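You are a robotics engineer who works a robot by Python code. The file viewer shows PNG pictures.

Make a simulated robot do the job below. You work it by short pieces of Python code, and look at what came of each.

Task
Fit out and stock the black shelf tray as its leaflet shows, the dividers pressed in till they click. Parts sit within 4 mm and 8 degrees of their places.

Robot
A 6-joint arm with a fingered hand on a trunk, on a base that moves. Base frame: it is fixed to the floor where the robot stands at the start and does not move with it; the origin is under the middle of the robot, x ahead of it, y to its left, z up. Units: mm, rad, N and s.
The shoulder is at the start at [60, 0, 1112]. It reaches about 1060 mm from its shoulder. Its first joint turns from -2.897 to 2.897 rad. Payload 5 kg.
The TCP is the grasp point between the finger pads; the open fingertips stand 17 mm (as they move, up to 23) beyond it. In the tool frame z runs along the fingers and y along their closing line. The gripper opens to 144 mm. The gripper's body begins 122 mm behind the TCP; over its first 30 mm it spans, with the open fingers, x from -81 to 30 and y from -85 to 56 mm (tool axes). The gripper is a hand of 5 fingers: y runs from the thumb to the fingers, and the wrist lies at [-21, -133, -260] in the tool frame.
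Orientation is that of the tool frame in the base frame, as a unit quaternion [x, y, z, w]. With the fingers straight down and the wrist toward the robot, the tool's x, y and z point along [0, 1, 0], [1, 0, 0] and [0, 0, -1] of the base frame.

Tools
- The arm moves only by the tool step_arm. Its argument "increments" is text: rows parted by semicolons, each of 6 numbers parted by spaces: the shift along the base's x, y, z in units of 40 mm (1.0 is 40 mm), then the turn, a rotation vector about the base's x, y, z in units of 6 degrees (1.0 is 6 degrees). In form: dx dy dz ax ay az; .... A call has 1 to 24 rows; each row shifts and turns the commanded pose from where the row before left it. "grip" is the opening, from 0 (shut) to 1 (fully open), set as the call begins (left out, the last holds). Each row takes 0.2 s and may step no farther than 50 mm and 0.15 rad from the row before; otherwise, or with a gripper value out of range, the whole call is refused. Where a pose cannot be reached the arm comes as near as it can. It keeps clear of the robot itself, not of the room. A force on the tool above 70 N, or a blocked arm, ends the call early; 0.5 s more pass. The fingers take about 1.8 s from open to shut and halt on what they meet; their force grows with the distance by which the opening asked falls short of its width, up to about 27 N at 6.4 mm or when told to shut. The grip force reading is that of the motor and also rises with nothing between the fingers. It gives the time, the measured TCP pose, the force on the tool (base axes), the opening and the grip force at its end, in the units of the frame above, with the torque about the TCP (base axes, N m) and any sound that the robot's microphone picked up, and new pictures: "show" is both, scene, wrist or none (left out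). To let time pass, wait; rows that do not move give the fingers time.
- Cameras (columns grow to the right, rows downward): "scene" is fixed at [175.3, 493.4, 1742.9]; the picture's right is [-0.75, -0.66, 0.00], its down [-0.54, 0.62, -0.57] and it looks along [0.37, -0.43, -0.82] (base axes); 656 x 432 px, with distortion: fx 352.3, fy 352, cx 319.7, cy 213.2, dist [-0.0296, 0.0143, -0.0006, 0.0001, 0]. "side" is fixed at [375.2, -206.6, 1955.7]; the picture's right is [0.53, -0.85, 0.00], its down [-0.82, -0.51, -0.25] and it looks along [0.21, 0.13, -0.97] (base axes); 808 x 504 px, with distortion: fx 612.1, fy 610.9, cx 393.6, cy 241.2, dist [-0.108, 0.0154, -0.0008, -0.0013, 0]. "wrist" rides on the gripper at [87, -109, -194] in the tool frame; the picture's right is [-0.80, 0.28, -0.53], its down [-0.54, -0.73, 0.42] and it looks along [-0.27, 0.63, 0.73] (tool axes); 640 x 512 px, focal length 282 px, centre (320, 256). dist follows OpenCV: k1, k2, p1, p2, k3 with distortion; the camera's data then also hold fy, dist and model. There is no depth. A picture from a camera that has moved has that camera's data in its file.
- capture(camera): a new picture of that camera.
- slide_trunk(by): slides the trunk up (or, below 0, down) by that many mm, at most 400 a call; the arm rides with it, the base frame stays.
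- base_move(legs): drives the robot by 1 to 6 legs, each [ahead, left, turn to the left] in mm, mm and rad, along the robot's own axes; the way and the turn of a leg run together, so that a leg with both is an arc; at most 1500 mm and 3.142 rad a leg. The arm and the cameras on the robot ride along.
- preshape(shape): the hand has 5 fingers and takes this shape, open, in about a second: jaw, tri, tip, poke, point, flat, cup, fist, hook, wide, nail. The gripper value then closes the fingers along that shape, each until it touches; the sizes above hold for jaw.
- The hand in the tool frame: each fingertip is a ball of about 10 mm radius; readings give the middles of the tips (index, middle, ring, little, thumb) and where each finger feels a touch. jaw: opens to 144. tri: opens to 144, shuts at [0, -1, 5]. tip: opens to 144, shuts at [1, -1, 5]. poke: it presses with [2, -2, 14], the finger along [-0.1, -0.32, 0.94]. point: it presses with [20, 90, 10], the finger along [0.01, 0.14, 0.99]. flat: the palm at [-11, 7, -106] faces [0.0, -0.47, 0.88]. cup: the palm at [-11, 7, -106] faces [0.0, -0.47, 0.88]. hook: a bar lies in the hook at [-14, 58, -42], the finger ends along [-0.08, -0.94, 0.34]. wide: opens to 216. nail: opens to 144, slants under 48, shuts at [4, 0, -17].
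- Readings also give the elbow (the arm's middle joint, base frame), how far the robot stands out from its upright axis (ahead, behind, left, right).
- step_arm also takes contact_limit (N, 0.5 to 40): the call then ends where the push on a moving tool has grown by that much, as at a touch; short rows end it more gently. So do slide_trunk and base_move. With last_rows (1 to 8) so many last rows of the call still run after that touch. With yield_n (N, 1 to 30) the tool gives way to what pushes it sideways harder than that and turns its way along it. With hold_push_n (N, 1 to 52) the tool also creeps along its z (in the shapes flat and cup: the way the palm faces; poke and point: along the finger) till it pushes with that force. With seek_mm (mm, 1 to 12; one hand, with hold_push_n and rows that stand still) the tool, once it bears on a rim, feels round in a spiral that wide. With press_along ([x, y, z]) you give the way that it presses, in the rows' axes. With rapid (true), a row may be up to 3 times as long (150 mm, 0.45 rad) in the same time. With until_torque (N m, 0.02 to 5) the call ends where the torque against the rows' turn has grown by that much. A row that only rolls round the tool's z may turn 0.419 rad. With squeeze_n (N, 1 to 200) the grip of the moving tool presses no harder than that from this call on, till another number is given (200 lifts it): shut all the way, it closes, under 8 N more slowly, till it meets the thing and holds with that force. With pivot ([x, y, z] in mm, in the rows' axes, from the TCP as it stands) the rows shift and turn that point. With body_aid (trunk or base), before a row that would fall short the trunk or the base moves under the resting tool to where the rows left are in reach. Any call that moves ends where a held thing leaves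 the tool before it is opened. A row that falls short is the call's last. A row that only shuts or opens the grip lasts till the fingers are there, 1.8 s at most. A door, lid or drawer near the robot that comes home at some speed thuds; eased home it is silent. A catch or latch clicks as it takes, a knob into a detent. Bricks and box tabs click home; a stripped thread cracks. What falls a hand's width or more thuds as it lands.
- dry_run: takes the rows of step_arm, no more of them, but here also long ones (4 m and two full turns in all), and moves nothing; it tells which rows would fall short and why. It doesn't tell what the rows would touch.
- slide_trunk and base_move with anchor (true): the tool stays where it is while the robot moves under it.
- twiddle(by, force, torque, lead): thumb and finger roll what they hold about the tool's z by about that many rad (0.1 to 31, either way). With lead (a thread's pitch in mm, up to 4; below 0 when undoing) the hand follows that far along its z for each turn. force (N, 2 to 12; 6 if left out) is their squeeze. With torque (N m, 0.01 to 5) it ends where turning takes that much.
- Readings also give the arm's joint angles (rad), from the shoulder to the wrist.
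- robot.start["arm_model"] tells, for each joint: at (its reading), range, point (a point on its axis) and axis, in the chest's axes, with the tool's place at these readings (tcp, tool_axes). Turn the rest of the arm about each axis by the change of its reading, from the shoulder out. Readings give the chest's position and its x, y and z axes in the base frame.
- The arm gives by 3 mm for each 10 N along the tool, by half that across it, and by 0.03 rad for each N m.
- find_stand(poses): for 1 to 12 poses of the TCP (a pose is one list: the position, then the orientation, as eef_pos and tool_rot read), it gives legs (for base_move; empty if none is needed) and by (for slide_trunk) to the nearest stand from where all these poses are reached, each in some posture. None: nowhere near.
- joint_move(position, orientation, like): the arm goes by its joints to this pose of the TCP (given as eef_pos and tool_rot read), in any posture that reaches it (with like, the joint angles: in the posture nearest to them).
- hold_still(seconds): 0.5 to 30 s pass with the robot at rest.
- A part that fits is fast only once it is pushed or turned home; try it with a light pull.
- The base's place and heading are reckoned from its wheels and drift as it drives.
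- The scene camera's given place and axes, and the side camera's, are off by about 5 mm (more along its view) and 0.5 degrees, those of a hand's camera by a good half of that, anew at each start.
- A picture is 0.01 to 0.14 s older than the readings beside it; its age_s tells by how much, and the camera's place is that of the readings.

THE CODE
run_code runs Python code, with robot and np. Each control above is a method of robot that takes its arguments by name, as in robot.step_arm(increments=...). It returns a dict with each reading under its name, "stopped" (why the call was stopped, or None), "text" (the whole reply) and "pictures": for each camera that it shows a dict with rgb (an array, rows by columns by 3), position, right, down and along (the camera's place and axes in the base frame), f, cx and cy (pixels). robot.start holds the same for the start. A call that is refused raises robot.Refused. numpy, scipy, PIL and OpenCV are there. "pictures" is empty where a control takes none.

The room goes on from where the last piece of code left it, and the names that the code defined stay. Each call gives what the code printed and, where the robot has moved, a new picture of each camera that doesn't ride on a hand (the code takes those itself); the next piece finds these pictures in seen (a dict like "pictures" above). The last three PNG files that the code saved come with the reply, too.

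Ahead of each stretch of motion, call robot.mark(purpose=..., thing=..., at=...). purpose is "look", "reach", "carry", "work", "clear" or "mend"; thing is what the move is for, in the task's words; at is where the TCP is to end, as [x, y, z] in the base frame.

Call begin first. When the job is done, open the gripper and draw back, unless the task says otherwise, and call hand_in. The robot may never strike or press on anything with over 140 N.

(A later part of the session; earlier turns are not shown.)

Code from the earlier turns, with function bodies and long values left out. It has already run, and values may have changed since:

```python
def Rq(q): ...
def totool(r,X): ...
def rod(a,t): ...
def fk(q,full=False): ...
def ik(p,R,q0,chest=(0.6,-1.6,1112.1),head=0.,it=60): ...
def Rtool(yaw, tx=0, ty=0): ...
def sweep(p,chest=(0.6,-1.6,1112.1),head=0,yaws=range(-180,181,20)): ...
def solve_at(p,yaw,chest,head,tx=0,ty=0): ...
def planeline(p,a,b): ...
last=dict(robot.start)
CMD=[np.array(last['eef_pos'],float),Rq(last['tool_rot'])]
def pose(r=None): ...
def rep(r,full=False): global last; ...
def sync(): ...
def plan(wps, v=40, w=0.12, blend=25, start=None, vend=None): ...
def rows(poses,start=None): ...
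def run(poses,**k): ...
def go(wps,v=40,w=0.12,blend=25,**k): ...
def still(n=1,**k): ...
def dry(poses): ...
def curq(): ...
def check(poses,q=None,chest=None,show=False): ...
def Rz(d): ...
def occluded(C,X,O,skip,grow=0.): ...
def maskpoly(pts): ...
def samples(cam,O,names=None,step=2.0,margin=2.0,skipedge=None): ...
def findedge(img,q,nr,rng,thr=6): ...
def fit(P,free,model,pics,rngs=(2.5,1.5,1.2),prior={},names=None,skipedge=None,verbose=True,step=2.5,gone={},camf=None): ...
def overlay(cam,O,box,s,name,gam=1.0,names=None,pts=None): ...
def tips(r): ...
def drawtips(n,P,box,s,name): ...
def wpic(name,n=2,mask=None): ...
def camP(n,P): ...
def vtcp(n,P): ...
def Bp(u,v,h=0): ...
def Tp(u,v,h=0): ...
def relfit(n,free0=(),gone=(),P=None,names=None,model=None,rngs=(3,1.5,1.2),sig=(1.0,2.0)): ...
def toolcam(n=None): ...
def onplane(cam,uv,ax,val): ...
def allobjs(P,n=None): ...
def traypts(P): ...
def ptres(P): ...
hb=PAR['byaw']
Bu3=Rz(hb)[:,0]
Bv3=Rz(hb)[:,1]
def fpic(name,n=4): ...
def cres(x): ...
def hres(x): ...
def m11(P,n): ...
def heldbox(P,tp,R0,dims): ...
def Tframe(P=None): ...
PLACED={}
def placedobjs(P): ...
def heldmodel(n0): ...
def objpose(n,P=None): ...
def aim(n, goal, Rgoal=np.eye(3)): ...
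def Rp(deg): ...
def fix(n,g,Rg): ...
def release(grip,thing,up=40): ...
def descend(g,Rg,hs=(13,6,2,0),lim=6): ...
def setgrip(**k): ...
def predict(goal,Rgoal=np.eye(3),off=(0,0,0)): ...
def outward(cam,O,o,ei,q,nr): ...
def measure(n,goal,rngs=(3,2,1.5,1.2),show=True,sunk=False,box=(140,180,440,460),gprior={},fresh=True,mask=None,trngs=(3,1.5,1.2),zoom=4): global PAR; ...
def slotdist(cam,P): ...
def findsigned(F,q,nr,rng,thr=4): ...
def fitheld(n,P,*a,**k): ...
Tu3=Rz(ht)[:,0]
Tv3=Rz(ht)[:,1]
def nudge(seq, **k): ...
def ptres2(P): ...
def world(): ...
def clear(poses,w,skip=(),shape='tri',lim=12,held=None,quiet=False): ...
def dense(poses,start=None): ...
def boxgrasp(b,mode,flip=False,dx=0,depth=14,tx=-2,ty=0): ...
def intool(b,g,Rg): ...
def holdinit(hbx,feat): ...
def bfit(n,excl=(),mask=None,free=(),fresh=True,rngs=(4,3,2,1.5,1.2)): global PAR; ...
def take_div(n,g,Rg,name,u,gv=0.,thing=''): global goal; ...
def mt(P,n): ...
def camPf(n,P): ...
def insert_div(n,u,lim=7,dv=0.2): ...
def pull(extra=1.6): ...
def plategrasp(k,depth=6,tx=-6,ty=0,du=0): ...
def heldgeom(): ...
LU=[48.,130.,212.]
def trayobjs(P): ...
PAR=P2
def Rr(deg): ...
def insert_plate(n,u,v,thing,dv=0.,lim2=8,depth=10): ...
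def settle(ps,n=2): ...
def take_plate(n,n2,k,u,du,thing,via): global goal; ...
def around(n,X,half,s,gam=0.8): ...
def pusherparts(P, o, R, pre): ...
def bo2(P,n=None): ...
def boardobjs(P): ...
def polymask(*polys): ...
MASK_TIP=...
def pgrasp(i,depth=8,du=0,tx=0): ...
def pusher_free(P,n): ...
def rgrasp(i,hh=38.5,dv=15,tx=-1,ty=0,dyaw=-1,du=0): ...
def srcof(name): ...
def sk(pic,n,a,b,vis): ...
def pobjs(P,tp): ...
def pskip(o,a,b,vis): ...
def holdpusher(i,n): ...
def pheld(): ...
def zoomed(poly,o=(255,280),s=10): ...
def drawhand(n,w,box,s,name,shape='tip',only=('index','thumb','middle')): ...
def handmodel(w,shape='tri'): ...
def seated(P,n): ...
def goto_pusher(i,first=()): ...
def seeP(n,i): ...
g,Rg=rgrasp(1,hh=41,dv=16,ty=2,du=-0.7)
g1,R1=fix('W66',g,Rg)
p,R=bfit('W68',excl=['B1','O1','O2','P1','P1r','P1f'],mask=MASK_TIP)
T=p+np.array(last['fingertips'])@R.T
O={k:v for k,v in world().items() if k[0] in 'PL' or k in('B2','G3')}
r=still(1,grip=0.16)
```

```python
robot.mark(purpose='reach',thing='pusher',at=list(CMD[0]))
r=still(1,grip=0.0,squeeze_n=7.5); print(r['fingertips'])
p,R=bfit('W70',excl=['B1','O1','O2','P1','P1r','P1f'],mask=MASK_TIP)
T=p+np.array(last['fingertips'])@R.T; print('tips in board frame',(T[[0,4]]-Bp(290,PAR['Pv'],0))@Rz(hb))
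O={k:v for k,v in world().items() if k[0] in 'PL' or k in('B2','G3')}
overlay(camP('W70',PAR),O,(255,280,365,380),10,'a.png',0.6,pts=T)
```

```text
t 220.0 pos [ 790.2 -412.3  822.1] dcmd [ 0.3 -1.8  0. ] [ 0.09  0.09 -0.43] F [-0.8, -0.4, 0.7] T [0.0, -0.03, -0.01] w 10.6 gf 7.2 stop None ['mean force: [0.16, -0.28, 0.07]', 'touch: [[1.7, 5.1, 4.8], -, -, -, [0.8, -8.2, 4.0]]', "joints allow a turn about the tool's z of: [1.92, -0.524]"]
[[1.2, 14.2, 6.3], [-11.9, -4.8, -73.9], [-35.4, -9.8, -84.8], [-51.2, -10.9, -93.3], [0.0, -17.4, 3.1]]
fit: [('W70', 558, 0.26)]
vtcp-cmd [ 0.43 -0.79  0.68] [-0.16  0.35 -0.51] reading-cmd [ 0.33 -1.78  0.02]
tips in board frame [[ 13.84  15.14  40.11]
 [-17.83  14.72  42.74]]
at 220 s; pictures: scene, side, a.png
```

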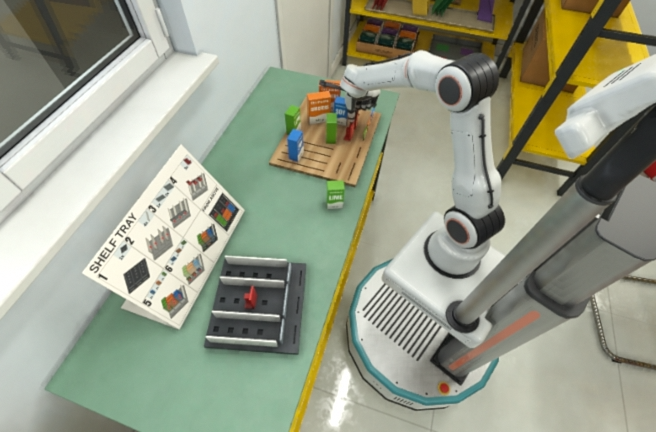

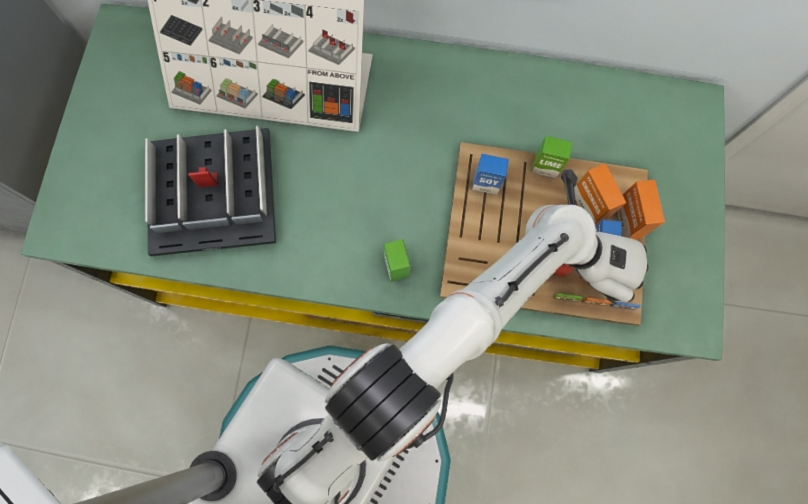

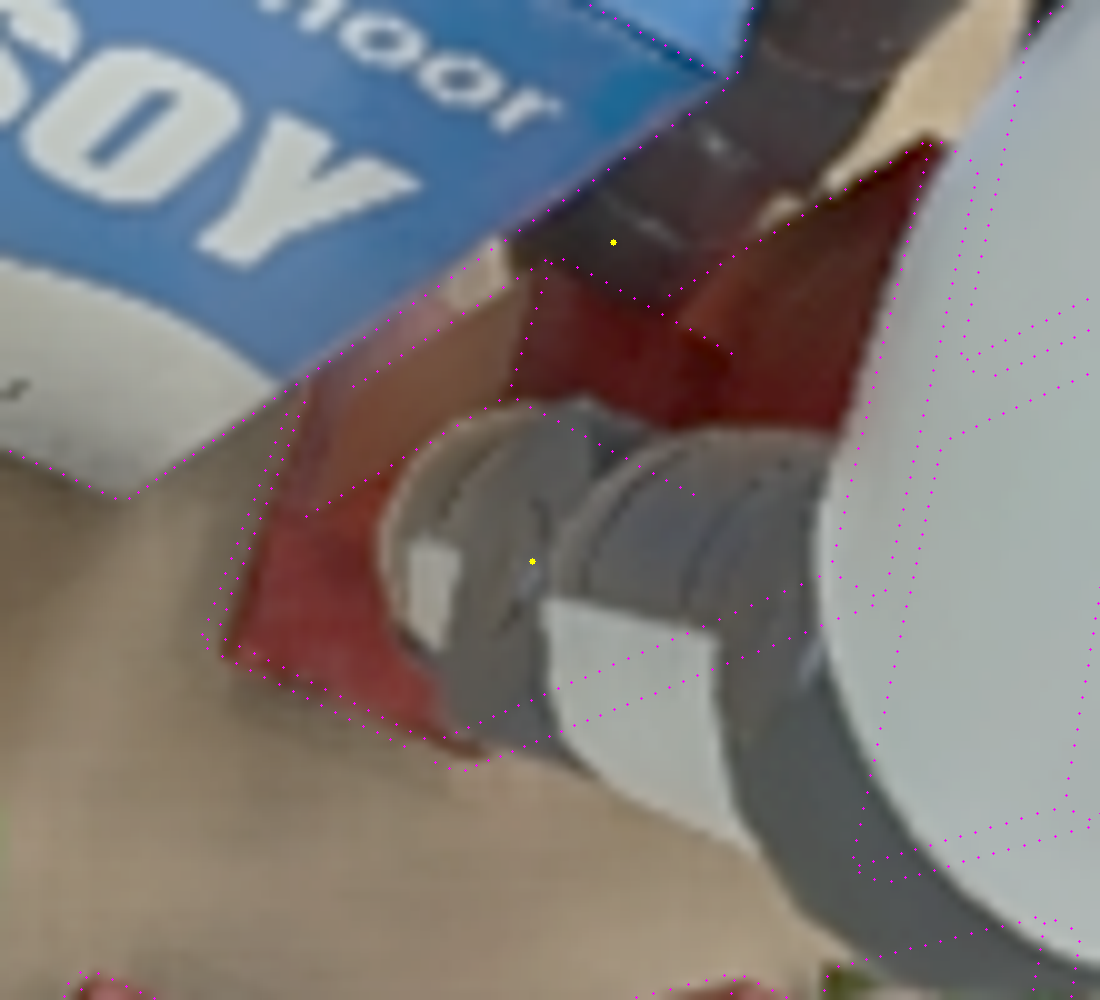

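```python
r=still(1,grip=0.0,squeeze_n=13); print(r['fingertips'])
assert abs(r['fingertips'][0][0]-r['fingertips'][4][0])<3.5
holdpusher(1,'W70')
goal=(LU[0],187.2,15.)
hp_,hR=predict(goal,off=(0,-0.8,-0.5)); print(hp_)
print('seat',end=' '); clear(predict((LU[0],187.2,0)),10,shape='tip',lim=15)
p0=CMD[0].copy(); s=(p0+[0,0,13],CMD[1])
ps=[(p0+[0,0,4],CMD[1]),s]+plan([(p0+[0,0,105]-Bv3*4,None),(Bp(200,60,175),Rtool(hb+2,-1,2)),(Bp(-130,140,175),Rtool(hb+10,-1,2)),(hp_+[0,0,105]+Tu3*30,hR),(hp_+[0,0,65],hR),(hp_+[0,0,5],hR)],v=47,blend=18,start=s)
check(ps); clear(dense(ps)[12:],10,shape='tip',held=pheld(),lim=20)
robot.mark(purpose='carry',thing='pusher',at=list(hp_-[0,0,15]))
r=run(ps[:2],contact_limit=10); print(r['fingertips'])
```

```text
t 220.7 pos [ 790.3 -412.3  822.2] dcmd [ 0.4 -1.8  0.1] [ 0.   -0.04 -0.43] F [0.4, 0.0, -0.1] T [-0.03, -0.02, -0.01] w 9.2 gf 13.1 stop None ['mean force: [0.04, -0.52, 0.25]', 'touch: [[0.9, 7.0, 5.9], -, -, -, [1.2, -7.2, 4.2]]', "joints allow a turn about the tool's z of: [1.92, -0.524]"]
[[1.2, 14.2, 6.3], [-11.9, -3.9, -81.2], [-34.4, -7.5, -91.7], [-52.1, -9.3, -99.2], [-0.7, -16.3, 4.0]]
[532.88 442.53 840.4 ]
seat clearance {'pd0': (0.8, 'thumb0', 0), 'pd1': (0.6, 'index0', 0)}
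27 rows; max err 0.0 max dq [0.11 0.15 0.24 0.11 0.16 0.13] min|q5| 0.80 end [-1.25  0.98  0.77 -1.33  2.21  1.42]
clearance {'B2': (12.8, 'held', 0), 'tray': (10.5, 'held', 95), 'pd0': (10.4, 'held', 95), 'pd1': (11.3, 'held', 89)}
t 221.6 pos [ 790.5 -407.9  834.5] dcmd [ 0.6  2.6 -0.6] [ 0.42 -0.42  0.05] F [0.2, -0.3, 0.0] T [0.01, -0.01, 0.0] w 9.5 gf 13.0 stop None ['touch: [[1.2, 5.8, 6.0], -, -, -, [1.1, -8.7, 4.4]]', "joints allow a turn about the tool's z of: [1.92, -0.524]"]
[[1.1, 14.0, 6.1], [-12.2, -3.2, -83.5], [-35.8, -7.6, -93.3], [-51.8, -7.8, -100.5], [-0.7, -16.3, 4.0]]
at 222 s; pictures: scene, side
```

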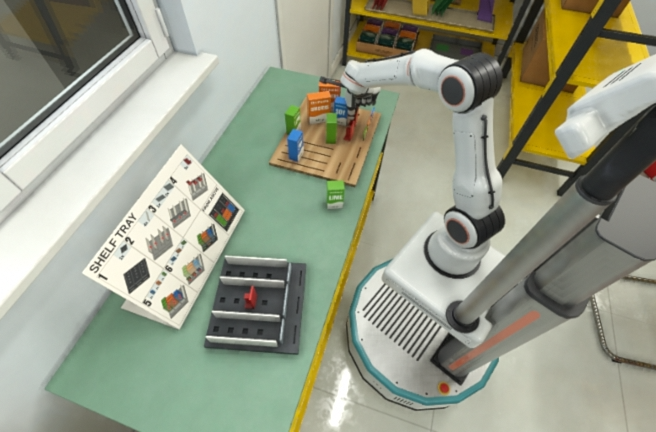

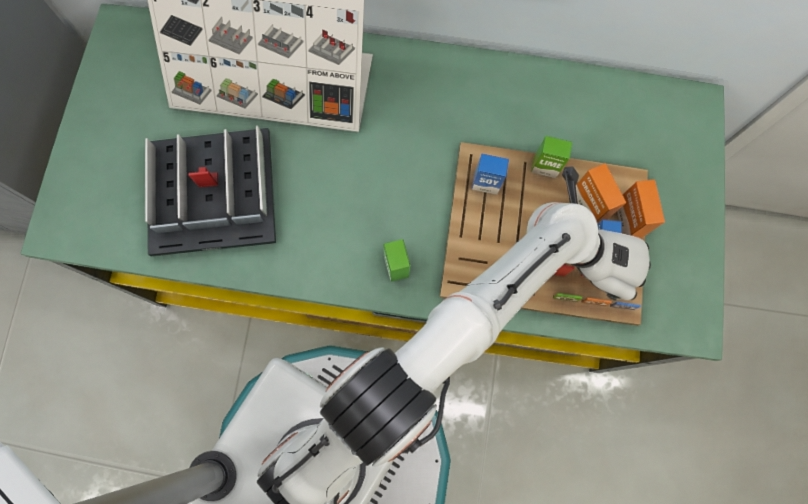

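```python
print([ (j['range']) for j in robot.start['arm_model']['joints']] if 'joints' in robot.start['arm_model'] else robot.start['arm_model'])
clear(dense(ps[2:]),10,shape='tip',lim=90,skip=[k for k in world() if k!='leaflet'])
d=robot.dry_run(increments=rows(ps[2:][::2]+[ps[-1],predict((LU[0],187.2,-2))])); print(d['text'][:600])
```

```text
{'at': [1.26187, 0.15219, 0.0, 2.141, 0.61383, 0.98402, -2.12599], 'range': [[-2.86234, 2.86234], [-1.46608, 2.05949], [0.0, 0.0], [0.03491, 2.56563], [-2.86234, 2.86234], [-2.86234, 2.86234], [-3.00197, 3.00197]], 'point': [[59.9, 0.6, -171.4], [59.9, 0.8, 0.2], [64.8, -14.5, 105.2], [87.9, -87.0, 344.0], [125.7, -205.5, 286.6], [189.4, -405.0, 102.3], [231.5, -405.1, 46.4]], 'axis': [[0.0001, -0.0007, -1.0], [0.9527, 0.304, -0.0001], [0.0, 0.0, 0.0], [0.9527, 0.304, -0.0001], [0.2281, -0.7151, -0.6607], [0.8886, -0.4565, 0.0438], [0.602, -0.0006, -0.7985]], 'slides': [False, False, False, False, False, False, False], 'tcp': [322.7, -383.9, -157.9], 'tool_axes': [[0.0001, 1.0, -0.0006], [1.0, -0.0001, 0.0002], [0.0002, -0.0006, -1.0]]}
clearance {}
every row is in reach
fingertips at the last pose, as now bent (base frame): [[543.0, 432.0, 817.0], [520.0, 437.0, 906.0], [498.0, 426.0, 915.0], [484.0, 417.0, 921.0], [525.0, 455.0, 819.0]]
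at 222 s; pictures: scene, side
```

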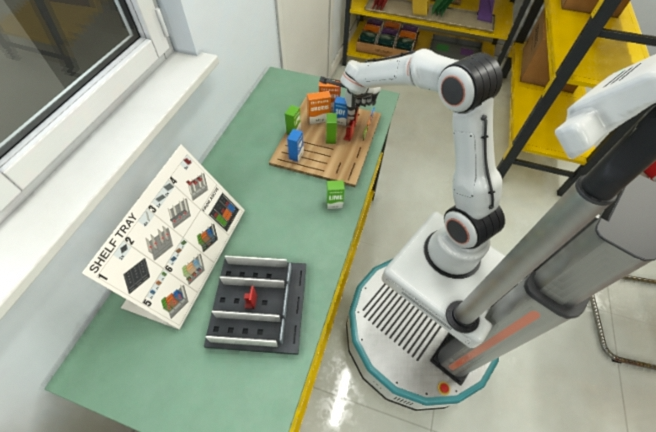

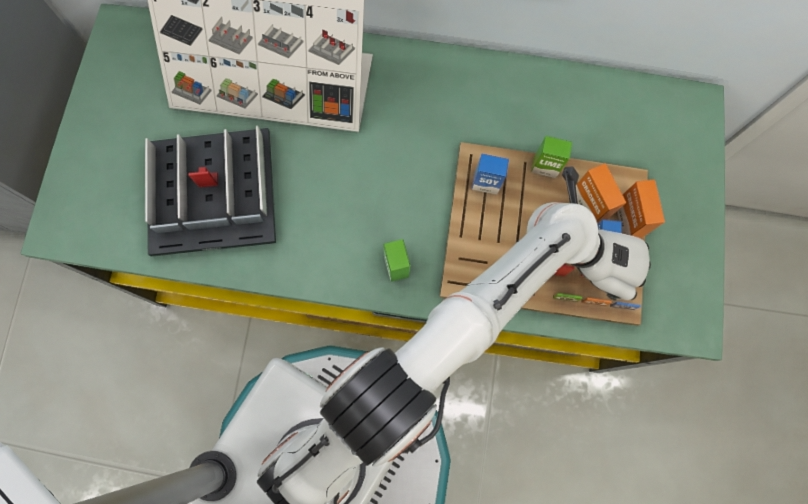

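```python
pp=ps[2:]
r=run(pp[:24] if len(pp)<=23 else pp[:12]); 
if len(pp)>23: r=run(settle(pp[12:],2))
THUMB_RIB2=zoomed([(365,540),(390,450),(490,385),(600,360),(740,400),(830,405),(925,130),(1100,-100),(1100,1100),(700,1000),(560,790),(500,745),(430,720),(380,620)])
MASK_RIB=polymask(THUMB_RIB2,[(304,296),(330,240),(392,175),(450,170),(640,255),(640,512),(600,512),(480,410),(455,355),(375,385),(340,380),(338,330),(348,286),(333,296),(322,302),(312,297)])
GPP=dict(gu=(None,1),gv=(None,1.5),gz=(None,0.15),gru=(None,3),grv=(None,1.5),grz=(None,2))
measure('W71',goal,mask=MASK_RIB,gprior=GPP,box=(255,280,365,380),zoom=10,rngs=(3,2,1.5,1.2))
```

```text
t 224.6 pos [673.   -7.1 953.1] dcmd [1.1 1.8 1.5] [ 0.07 -0.44 -0.16] F [0.7, -0.1, -0.5] T [-0.02, 0.01, -0.01] w 9.8 gf 13.2 stop None ['touch: [[1.1, 6.4, 5.4], -, -, -, [1.6, -7.9, 4.5]]', "joints allow a turn about the tool's z of: [2.618, -1.047]"]
t 228.4 pos [535.  441.6 846. ] dcmd [ 2.1 -0.9  0.6] [0.19 0.06 0.04] F [0.9, 0.6, -0.3] T [0.01, 0.03, -0.01] w 9.8 gf 12.5 stop None ['mean force: [0.03, 0.05, -0.7]', 'touch: [[0.7, 5.5, 4.9], -, -, -, [0.6, -7.9, 3.9]]', "joints allow a turn about the tool's z of: [0.175, -1.745]"]
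fit: [('W71', 460, 0.12)]
held (171, 0.33, 0.53) grip [-0.35, -1.34, 23.17, -0.51, -1.15, 2.44] | bottom off [ 2.    1.91 20.97] rot [-0.6  -1.07  2.52] | vtcp-cmd [ 2.3  -0.92  0.56]
at 228 s; pictures: scene, side, a.png
```

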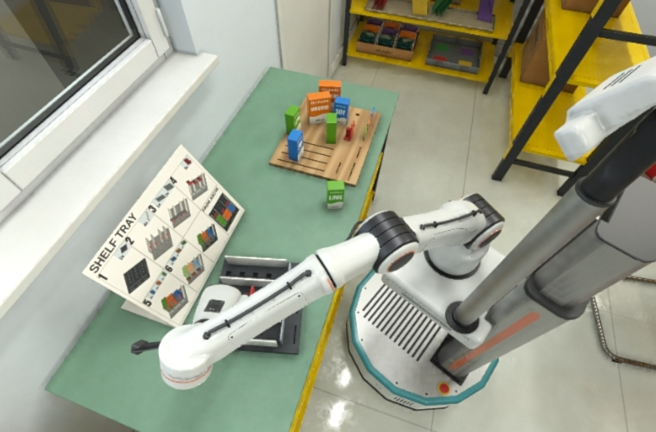

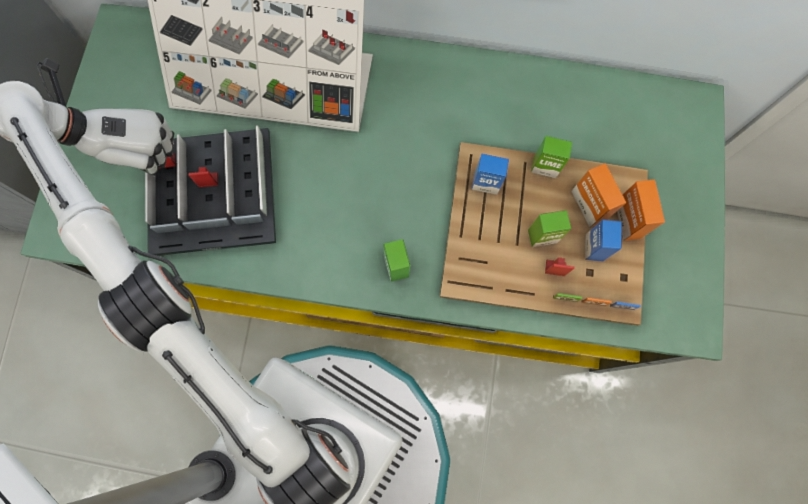

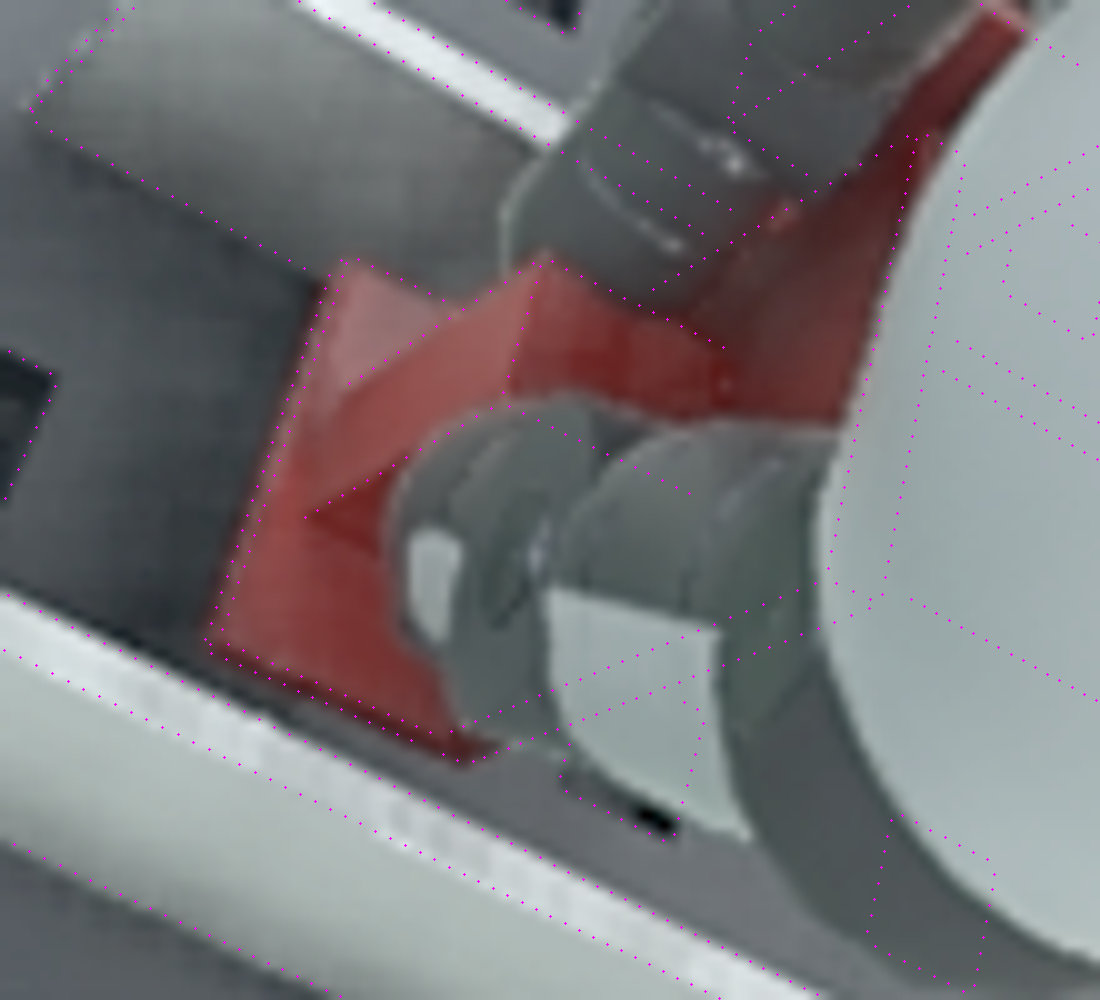

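```python
r=run([aim('W71',(LU[0],187.2,h)) for h in (16,12.5,12,12)],contact_limit=4)
measure('W72',goal,mask=MASK_RIB,gprior=GPP,box=(255,280,365,380),zoom=10,rngs=(2,1.5,1.2))
```

```text
t 229.4 pos [531.8 440.9 836.7] dcmd [ 1.4 -1.   0.2] [ 0.07 -0.02  0.32] F [0.3, 0.5, -0.2] T [-0.01, -0.01, -0.01] w 9.8 gf 12.7 stop None ['touch: [[1.1, 5.4, 5.1], -, -, -, [0.8, -8.4, 4.1]]', "joints allow a turn about the tool's z of: [0.175, -1.745]"]
fit: [('W72', 464, 0.11)]
held (125, 0.39, 0.47) grip [-0.67, -1.09, 23.16, -0.69, -1.28, 1.94] | bottom off [ 0.21  0.4  11.46] rot [-0.16 -0.28 -0.31] | vtcp-cmd [ 2.71 -0.91  0.01]
at 229 s; pictures: scene, side, a.png
```

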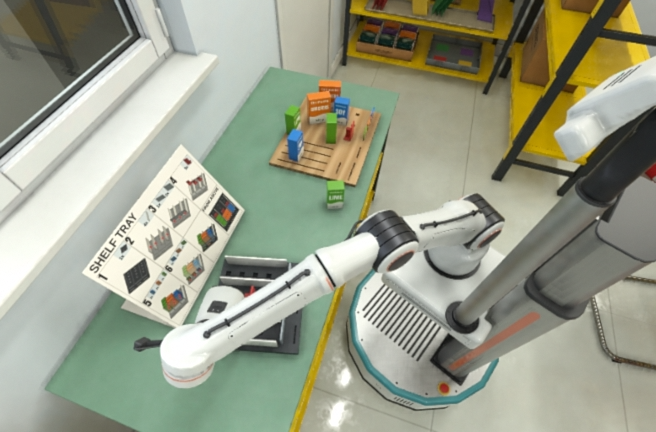

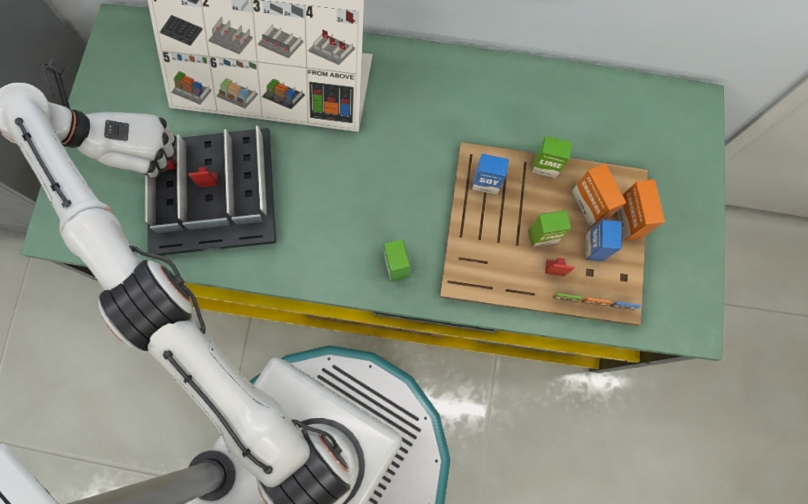

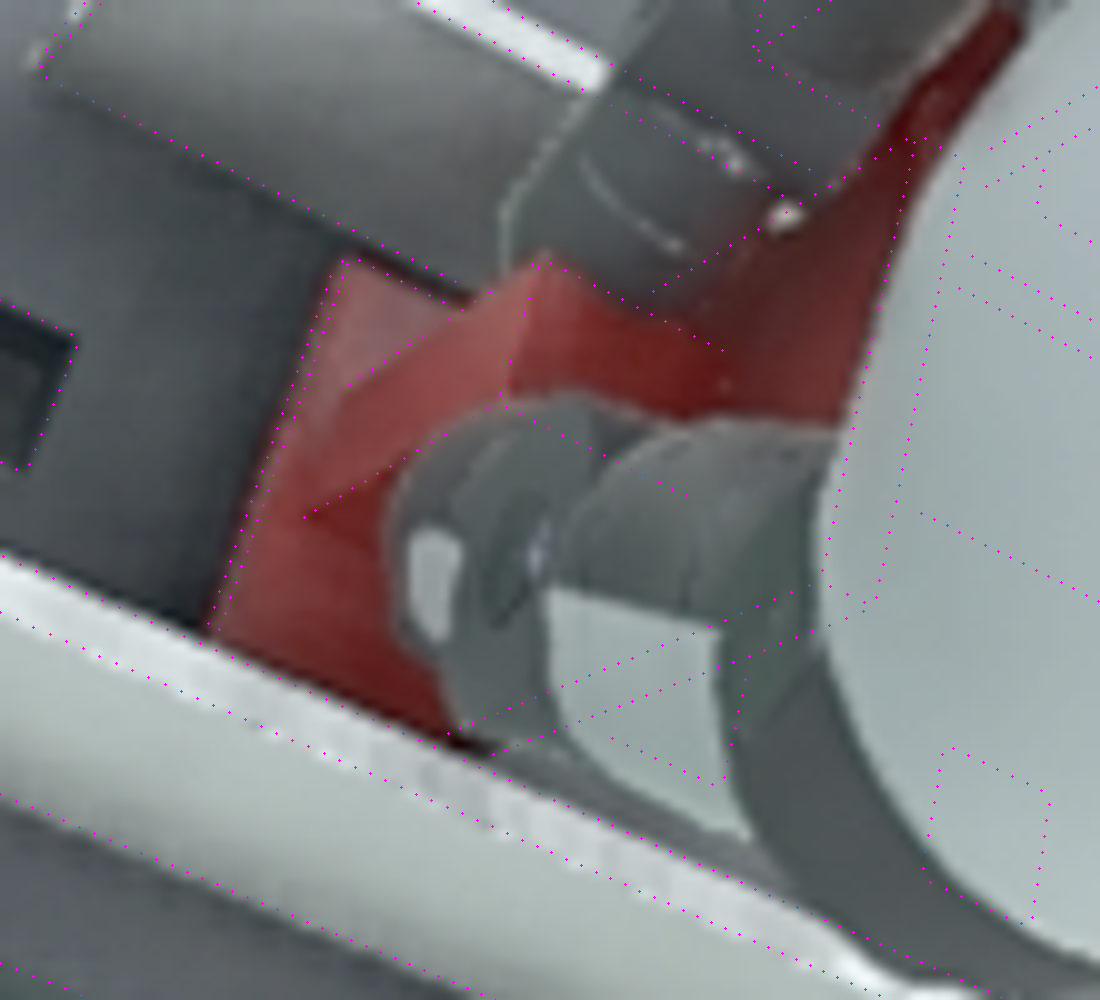

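```python
robot.mark(purpose='work',thing='pusher',at=list(aim('W72',(LU[0],187.2,0))[0]))
r=run([aim('W72',(LU[0]+0.1,186.9,h)) for h in (10.6,9.7,8.7,7.5,6,4,2,0,-1.5)],contact_limit=3)
measure('W73',goal,mask=MASK_RIB,gprior=dict(GPP,gu=(None,0.3),grv=(None,0.5)),box=(255,280,365,380),zoom=10,rngs=(2,1.5,1.2))
```

```text
t 231.3 pos [532.2 441.1 834.5] dcmd [ 2.4 -0.2 11. ] [-0.26 -0.07  0.01] F [0.4, 0.4, 0.6] T [-0.03, -0.01, 0.03] w 9.9 gf 13.2 stop stopped in row 7: the force on the tool changed by as much as was asked; the commanded pose now lies on the row's line, as far along as the tool got ['touch: [[0.7, 7.3, 5.0], -, -, -, [1.4, -7.5, 4.8]]', "joints allow a turn about the tool's z of: [0.175, -1.745]", "stopped in row 7: the force on the tool changed by as much as was asked; the commanded pose now lies on the row's line, as far along as the tool got"]
fit: [('W73', 464, 0.11)]
held (118, 0.36, 0.49) grip [-0.65, -0.88, 23.16, -0.99, -1.29, 1.64] | bottom off [ 0.29 -1.06  8.62] rot [-0.51 -0.26 -0.6 ] | vtcp-cmd [-0.07 -0.9  -0.87]
at 231 s; pictures: scene, side, a.png
```

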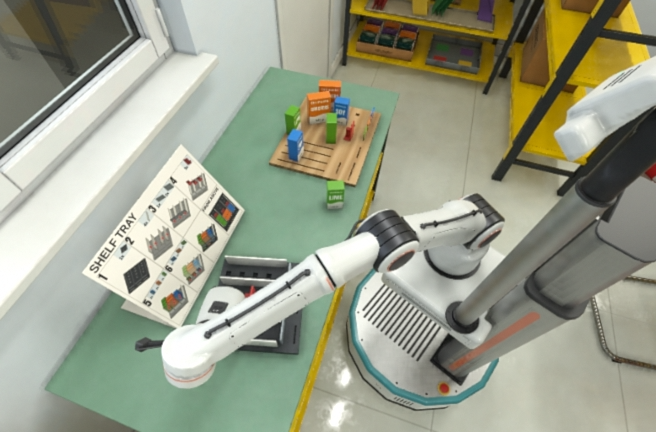

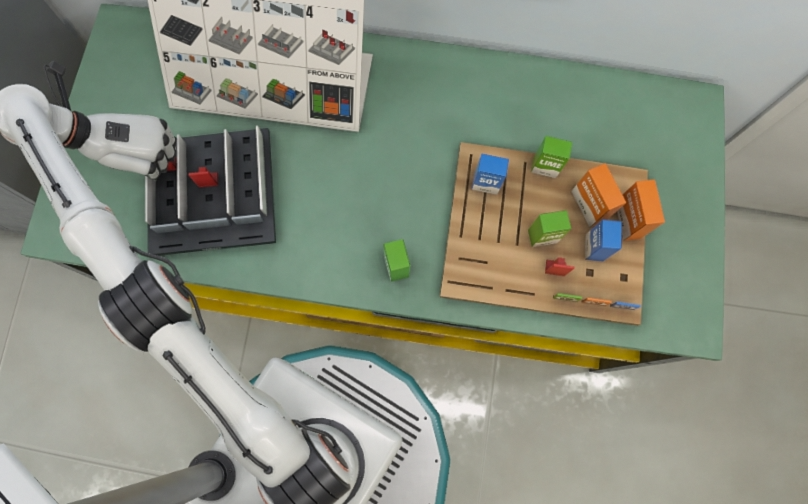

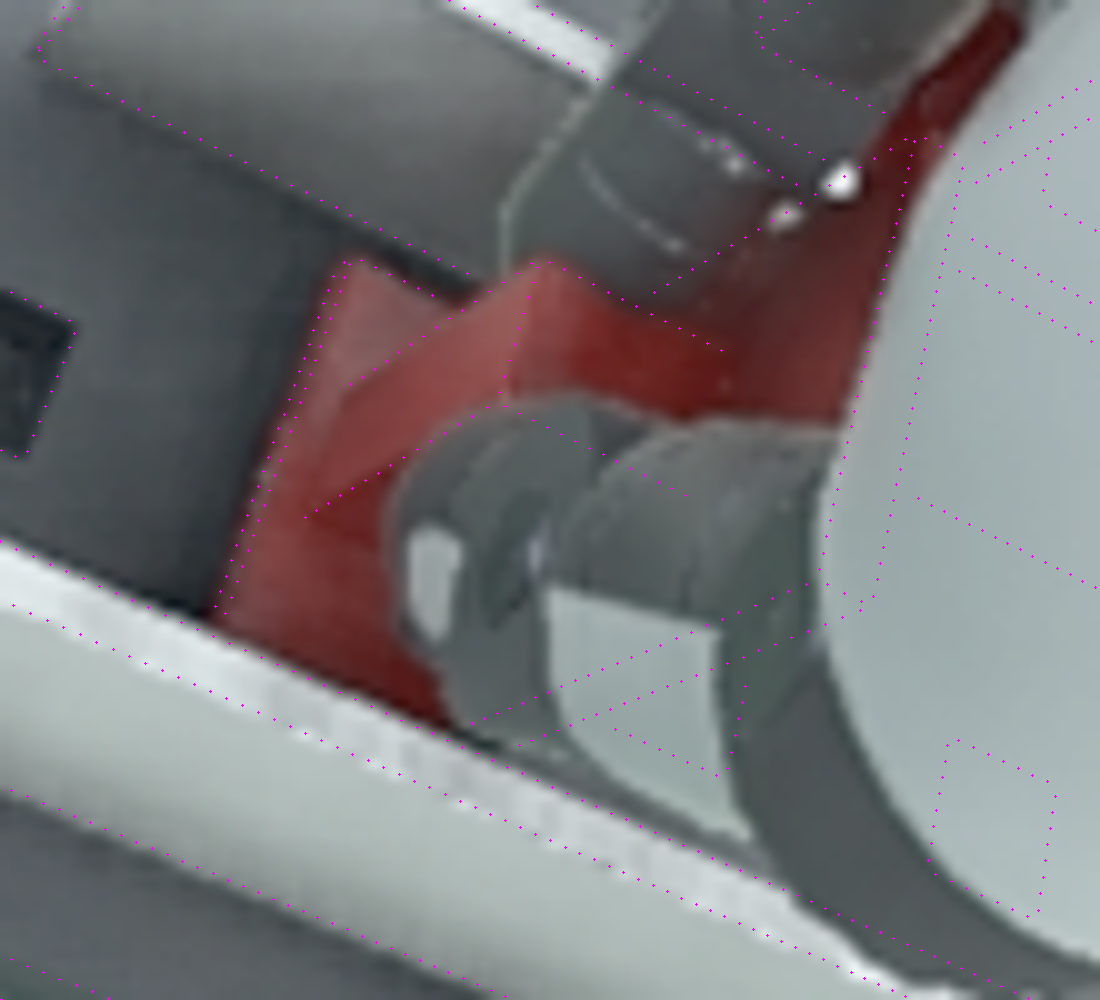

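```python
r=robot.step_arm(increments='0 0 0 0 0 0; 0 0 0 0 0 0',hold_push_n=7,seek_mm=2,press_along=[0,0,-1]); rep(r); sync()
measure('W74',goal,mask=MASK_RIB,gprior=dict(GPP,gu=(None,0.5),grv=(None,0.7)),box=(255,280,365,380),zoom=10,rngs=(3,2,1.5,1.2))
```

```text
t 248.8 pos [532.  441.3 823.4] dcmd [ -0.2   0.2 -11.1] [ 0.01 -0.83  0.1 ] F [-1.1, -1.4, 3.7] T [-0.02, 0.01, -0.01] w 9.0 gf 12.8 stop None ['mean force: [0.33, -0.79, 3.87]', 'touch: [[1.8, 7.4, 6.4], -, -, -, [2.2, -7.1, 3.5]]', "joints allow a turn about the tool's z of: [0.175, -1.745]", 'the tool went since the first touch: [0.3, 0.4, 0.1]']
fit: [('W74', 488, 0.11)]
held (70, 0.33, 0.51) grip [-0.1, -1.04, 23.17, -0.04, -1.43, 1.96] | bottom off [ 0.98  1.15 -2.05] rot [ 0.93 -0.84 -0.13] | vtcp-cmd [ 0.56 -0.27 -0.45]
at 249 s; pictures: scene, side, a.png
```

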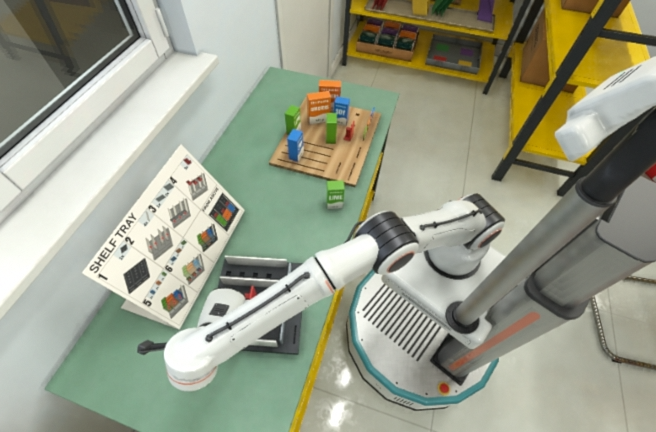

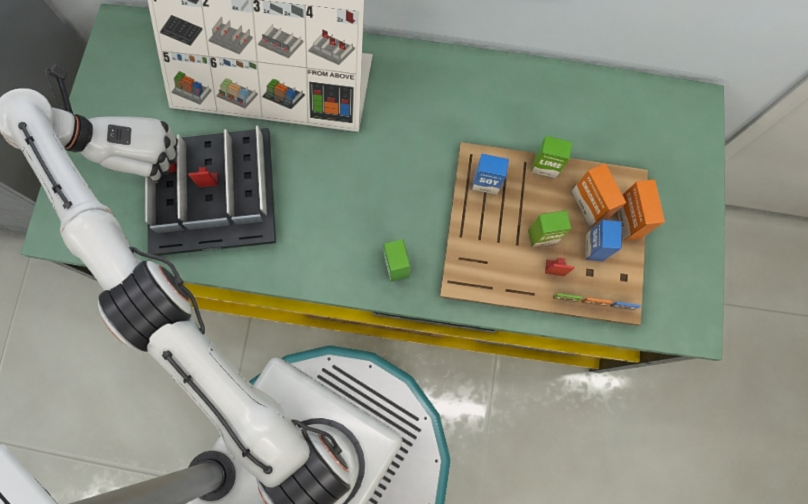

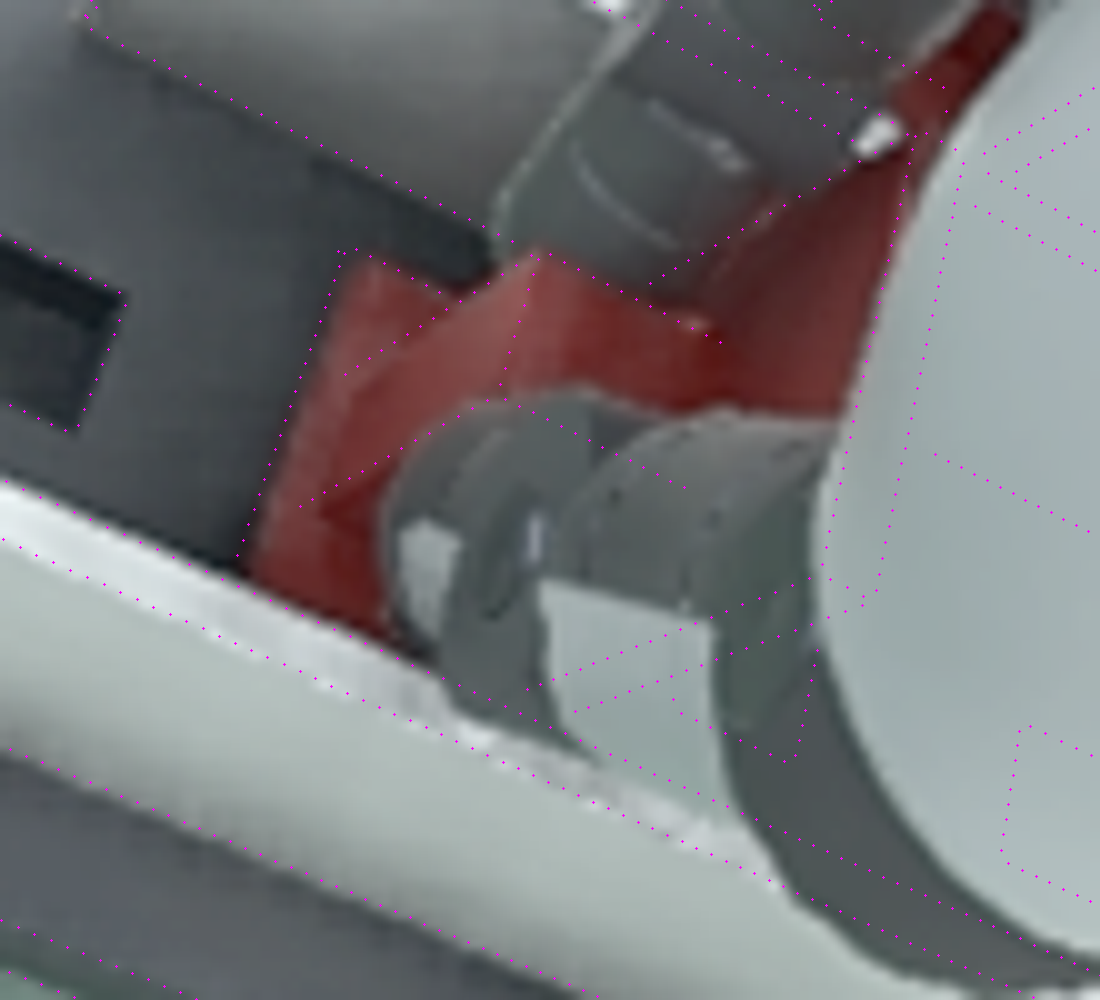

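```python
PLACED['pp0']=(LU[0],187.2-12,40,4.5,69.4); PLACED['pr0']=(LU[0],187.2,14,20,45)
robot.mark(purpose='clear',thing='pusher',at=list(CMD[0]+[0,0,60]))
p0=CMD[0].copy()
r=run([(p0+[0,0,2.5],CMD[1]),(p0+[0,0,6]+Tv3*0.5,CMD[1]),(p0+[0,0,14]+Tv3*1.5,CMD[1])],grip=0.125,contact_limit=6)
wpic('W75',2,MASK_RIB)
O=heldmodel('W75')(PAR,'W75'); O.pop('held'); overlay(camP('W75',PAR),O,(235,260,365,400),8,'a.png',0.6)
g,Rg=rgrasp(0,hh=41,dv=15.5,ty=2,du=-0.7); p0=CMD[0].copy()
ps=plan([(p0+[0,0,70]+Tv3*2,None),(Tp(200,170,135),Rtool(hb+14,-1,2)),(Bp(-130,150,150),Rtool(hb+10,-1,2)),(Bp(160,75,160),Rtool(hb+2,-1,2)),(g+[0,0,85],Rg),(g+[0,0,43],Rg)],v=47,blend=20)
check(ps); c=clear(dense(ps),24,shape='tip',lim=15)
```

```text
t 250.0 pos [532.5 441.9 835.2] dcmd [-0.7 -0.3 -2.2] [0.08 0.14 0.  ] F [0.4, -0.1, -0.2] T [0.02, 0.0, 0.01] w 17.4 gf 0.1 stop None ["joints allow a turn about the tool's z of: [0.175, -1.745]"]
22 rows; max err 0.0 max dq [0.1  0.14 0.23 0.11 0.17 0.14] min|q5| 0.92 end [ 0.16  0.24  1.89 -1.05  0.92  1.33]
clearance {'P0': (8.6, 'thumb0', 87), 'pd0': (6.0, 'thumb0', 0), 'pd1': (7.9, 'index0', 0), 'pp0': (3.1, 'thumb0', 0), 'pr0': (11.2, 'index0', 0)}
at 250 s; pictures: scene, side, a.png
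```

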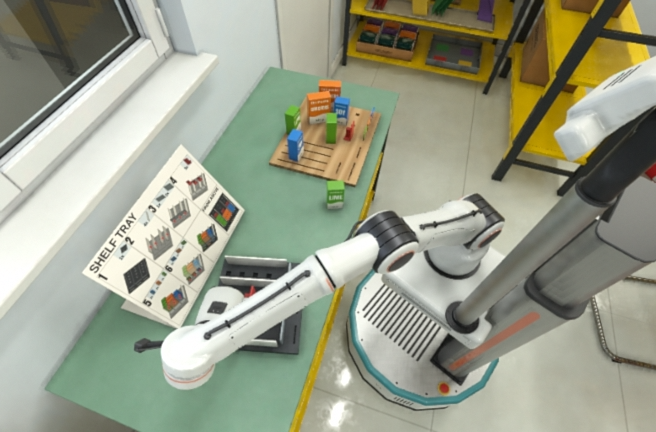

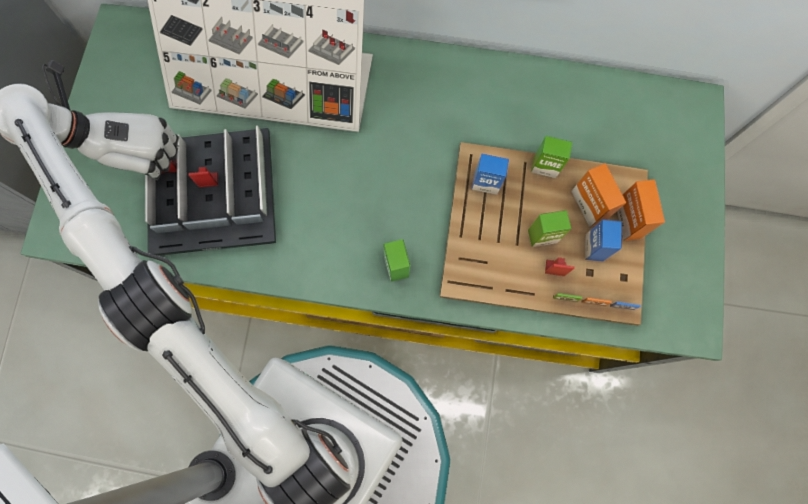

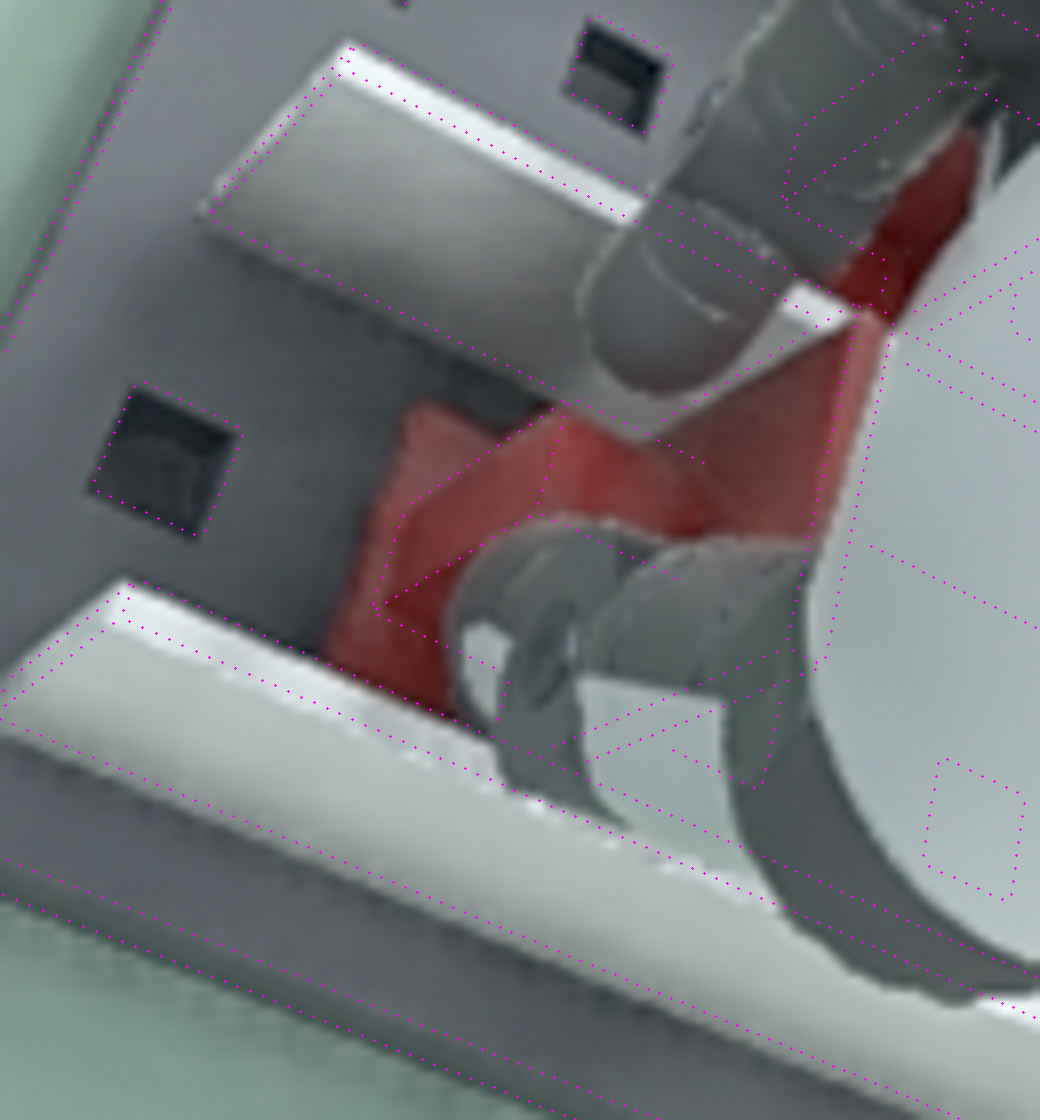

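```python
robot.mark(purpose='reach',thing='pusher',at=list(g))
r=run(settle(ps,1),grip=0.17)
seeP('W76',0)
```

```text
t 255.4 pos [ 763.5 -343.7  861.7] dcmd [-0.3  2.5 -3.5] [0.12 0.12 0.25] F [-0.6, 0.7, -0.2] T [0.01, -0.01, 0.0] w 23.2 gf 0.1 stop None ["joints allow a turn about the tool's z of: [2.967, -0.524]"]
fit: [('W76', 534, 0.23)]
vtcp-cmd [-0.94  2.3  -2.69] [-0.13  0.23  0.2 ] reading-cmd [-0.27  2.51 -3.51]
tips in board frame [[ 19.83  14.23  79.79]
 [-27.19  15.05  81.15]]
at 255 s; pictures: scene, side, a.png
```

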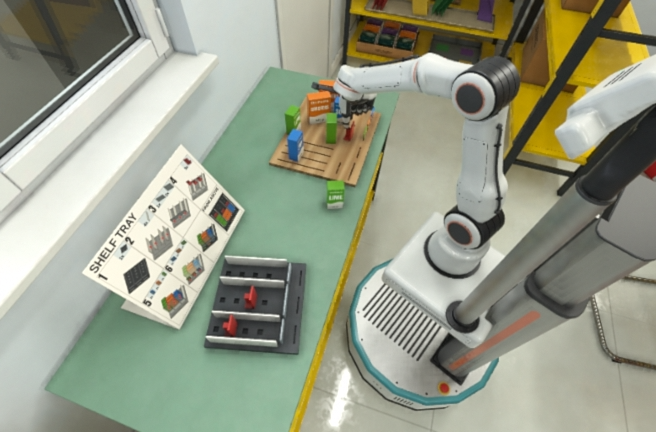

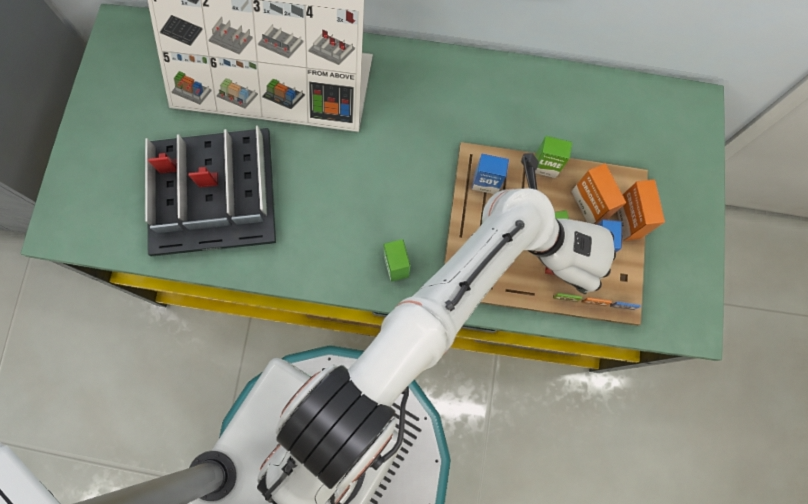

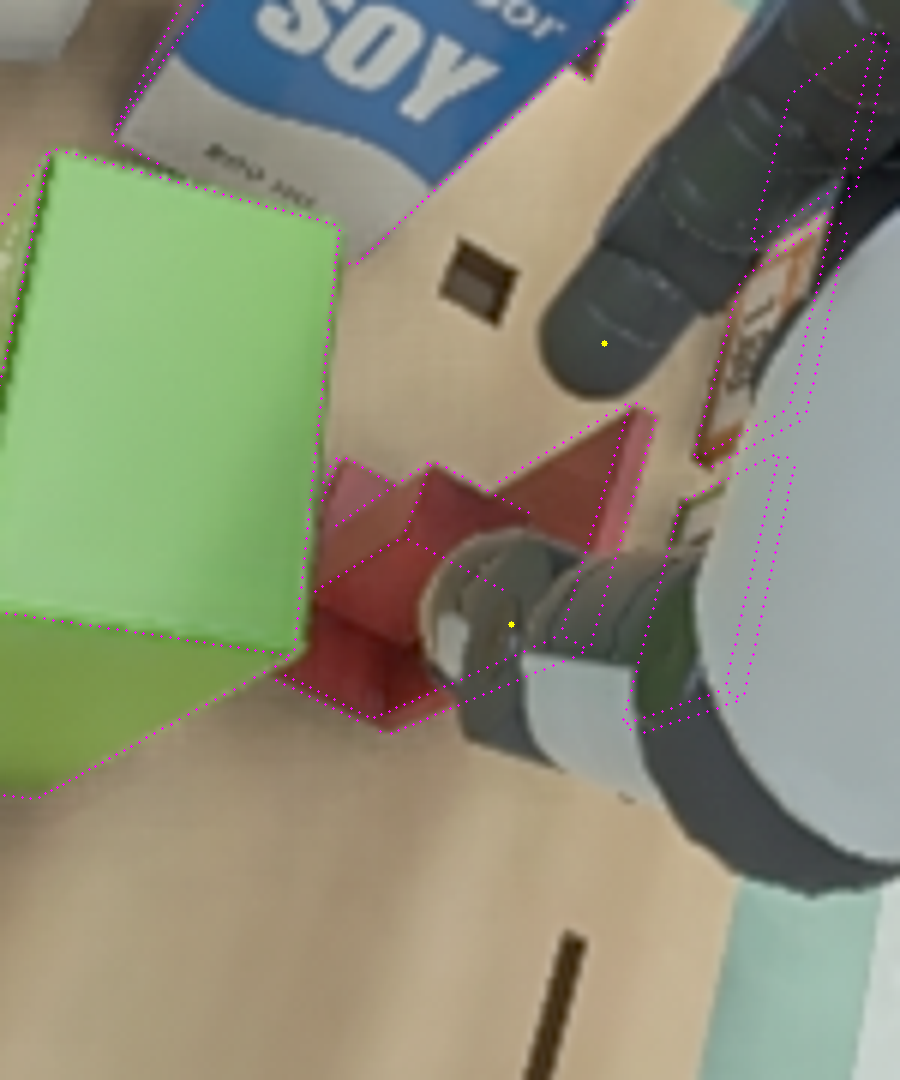

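```python
def fixh(n,g,Rg,k=0.5):
    g1,R1=fix(n,g,Rg); return np.array(g)+(g1-np.array(g))*k,R1
g,Rg=rgrasp(0,hh=41,dv=15.7,ty=2,du=-0.7); g1,R1=fixh('W76',g,Rg)
descend(g1,R1,hs=(32,23,15,7,2.5,0),lim=3)
seeP('W77',0)
```

```text
t 257.5 pos [ 764.3 -346.6  821.7] dcmd [-0.1  0.7 -1.9] [-0.01  0.34  0.44] F [0.1, 0.1, 0.0] T [-0.03, -0.01, 0.01] w 23.2 gf 0.0 stop None ["joints allow a turn about the tool's z of: [2.967, -0.524]"]
fit: [('W77', 551, 0.24)]
vtcp-cmd [-0.27  1.41 -1.09] [-0.38  0.58  0.05] reading-cmd [-0.12  0.68 -1.85]
tips in board frame [[ 22.15  14.54  39.77]
 [-24.87  15.64  41.07]]
at 258 s; pictures: scene, side, a.png
```

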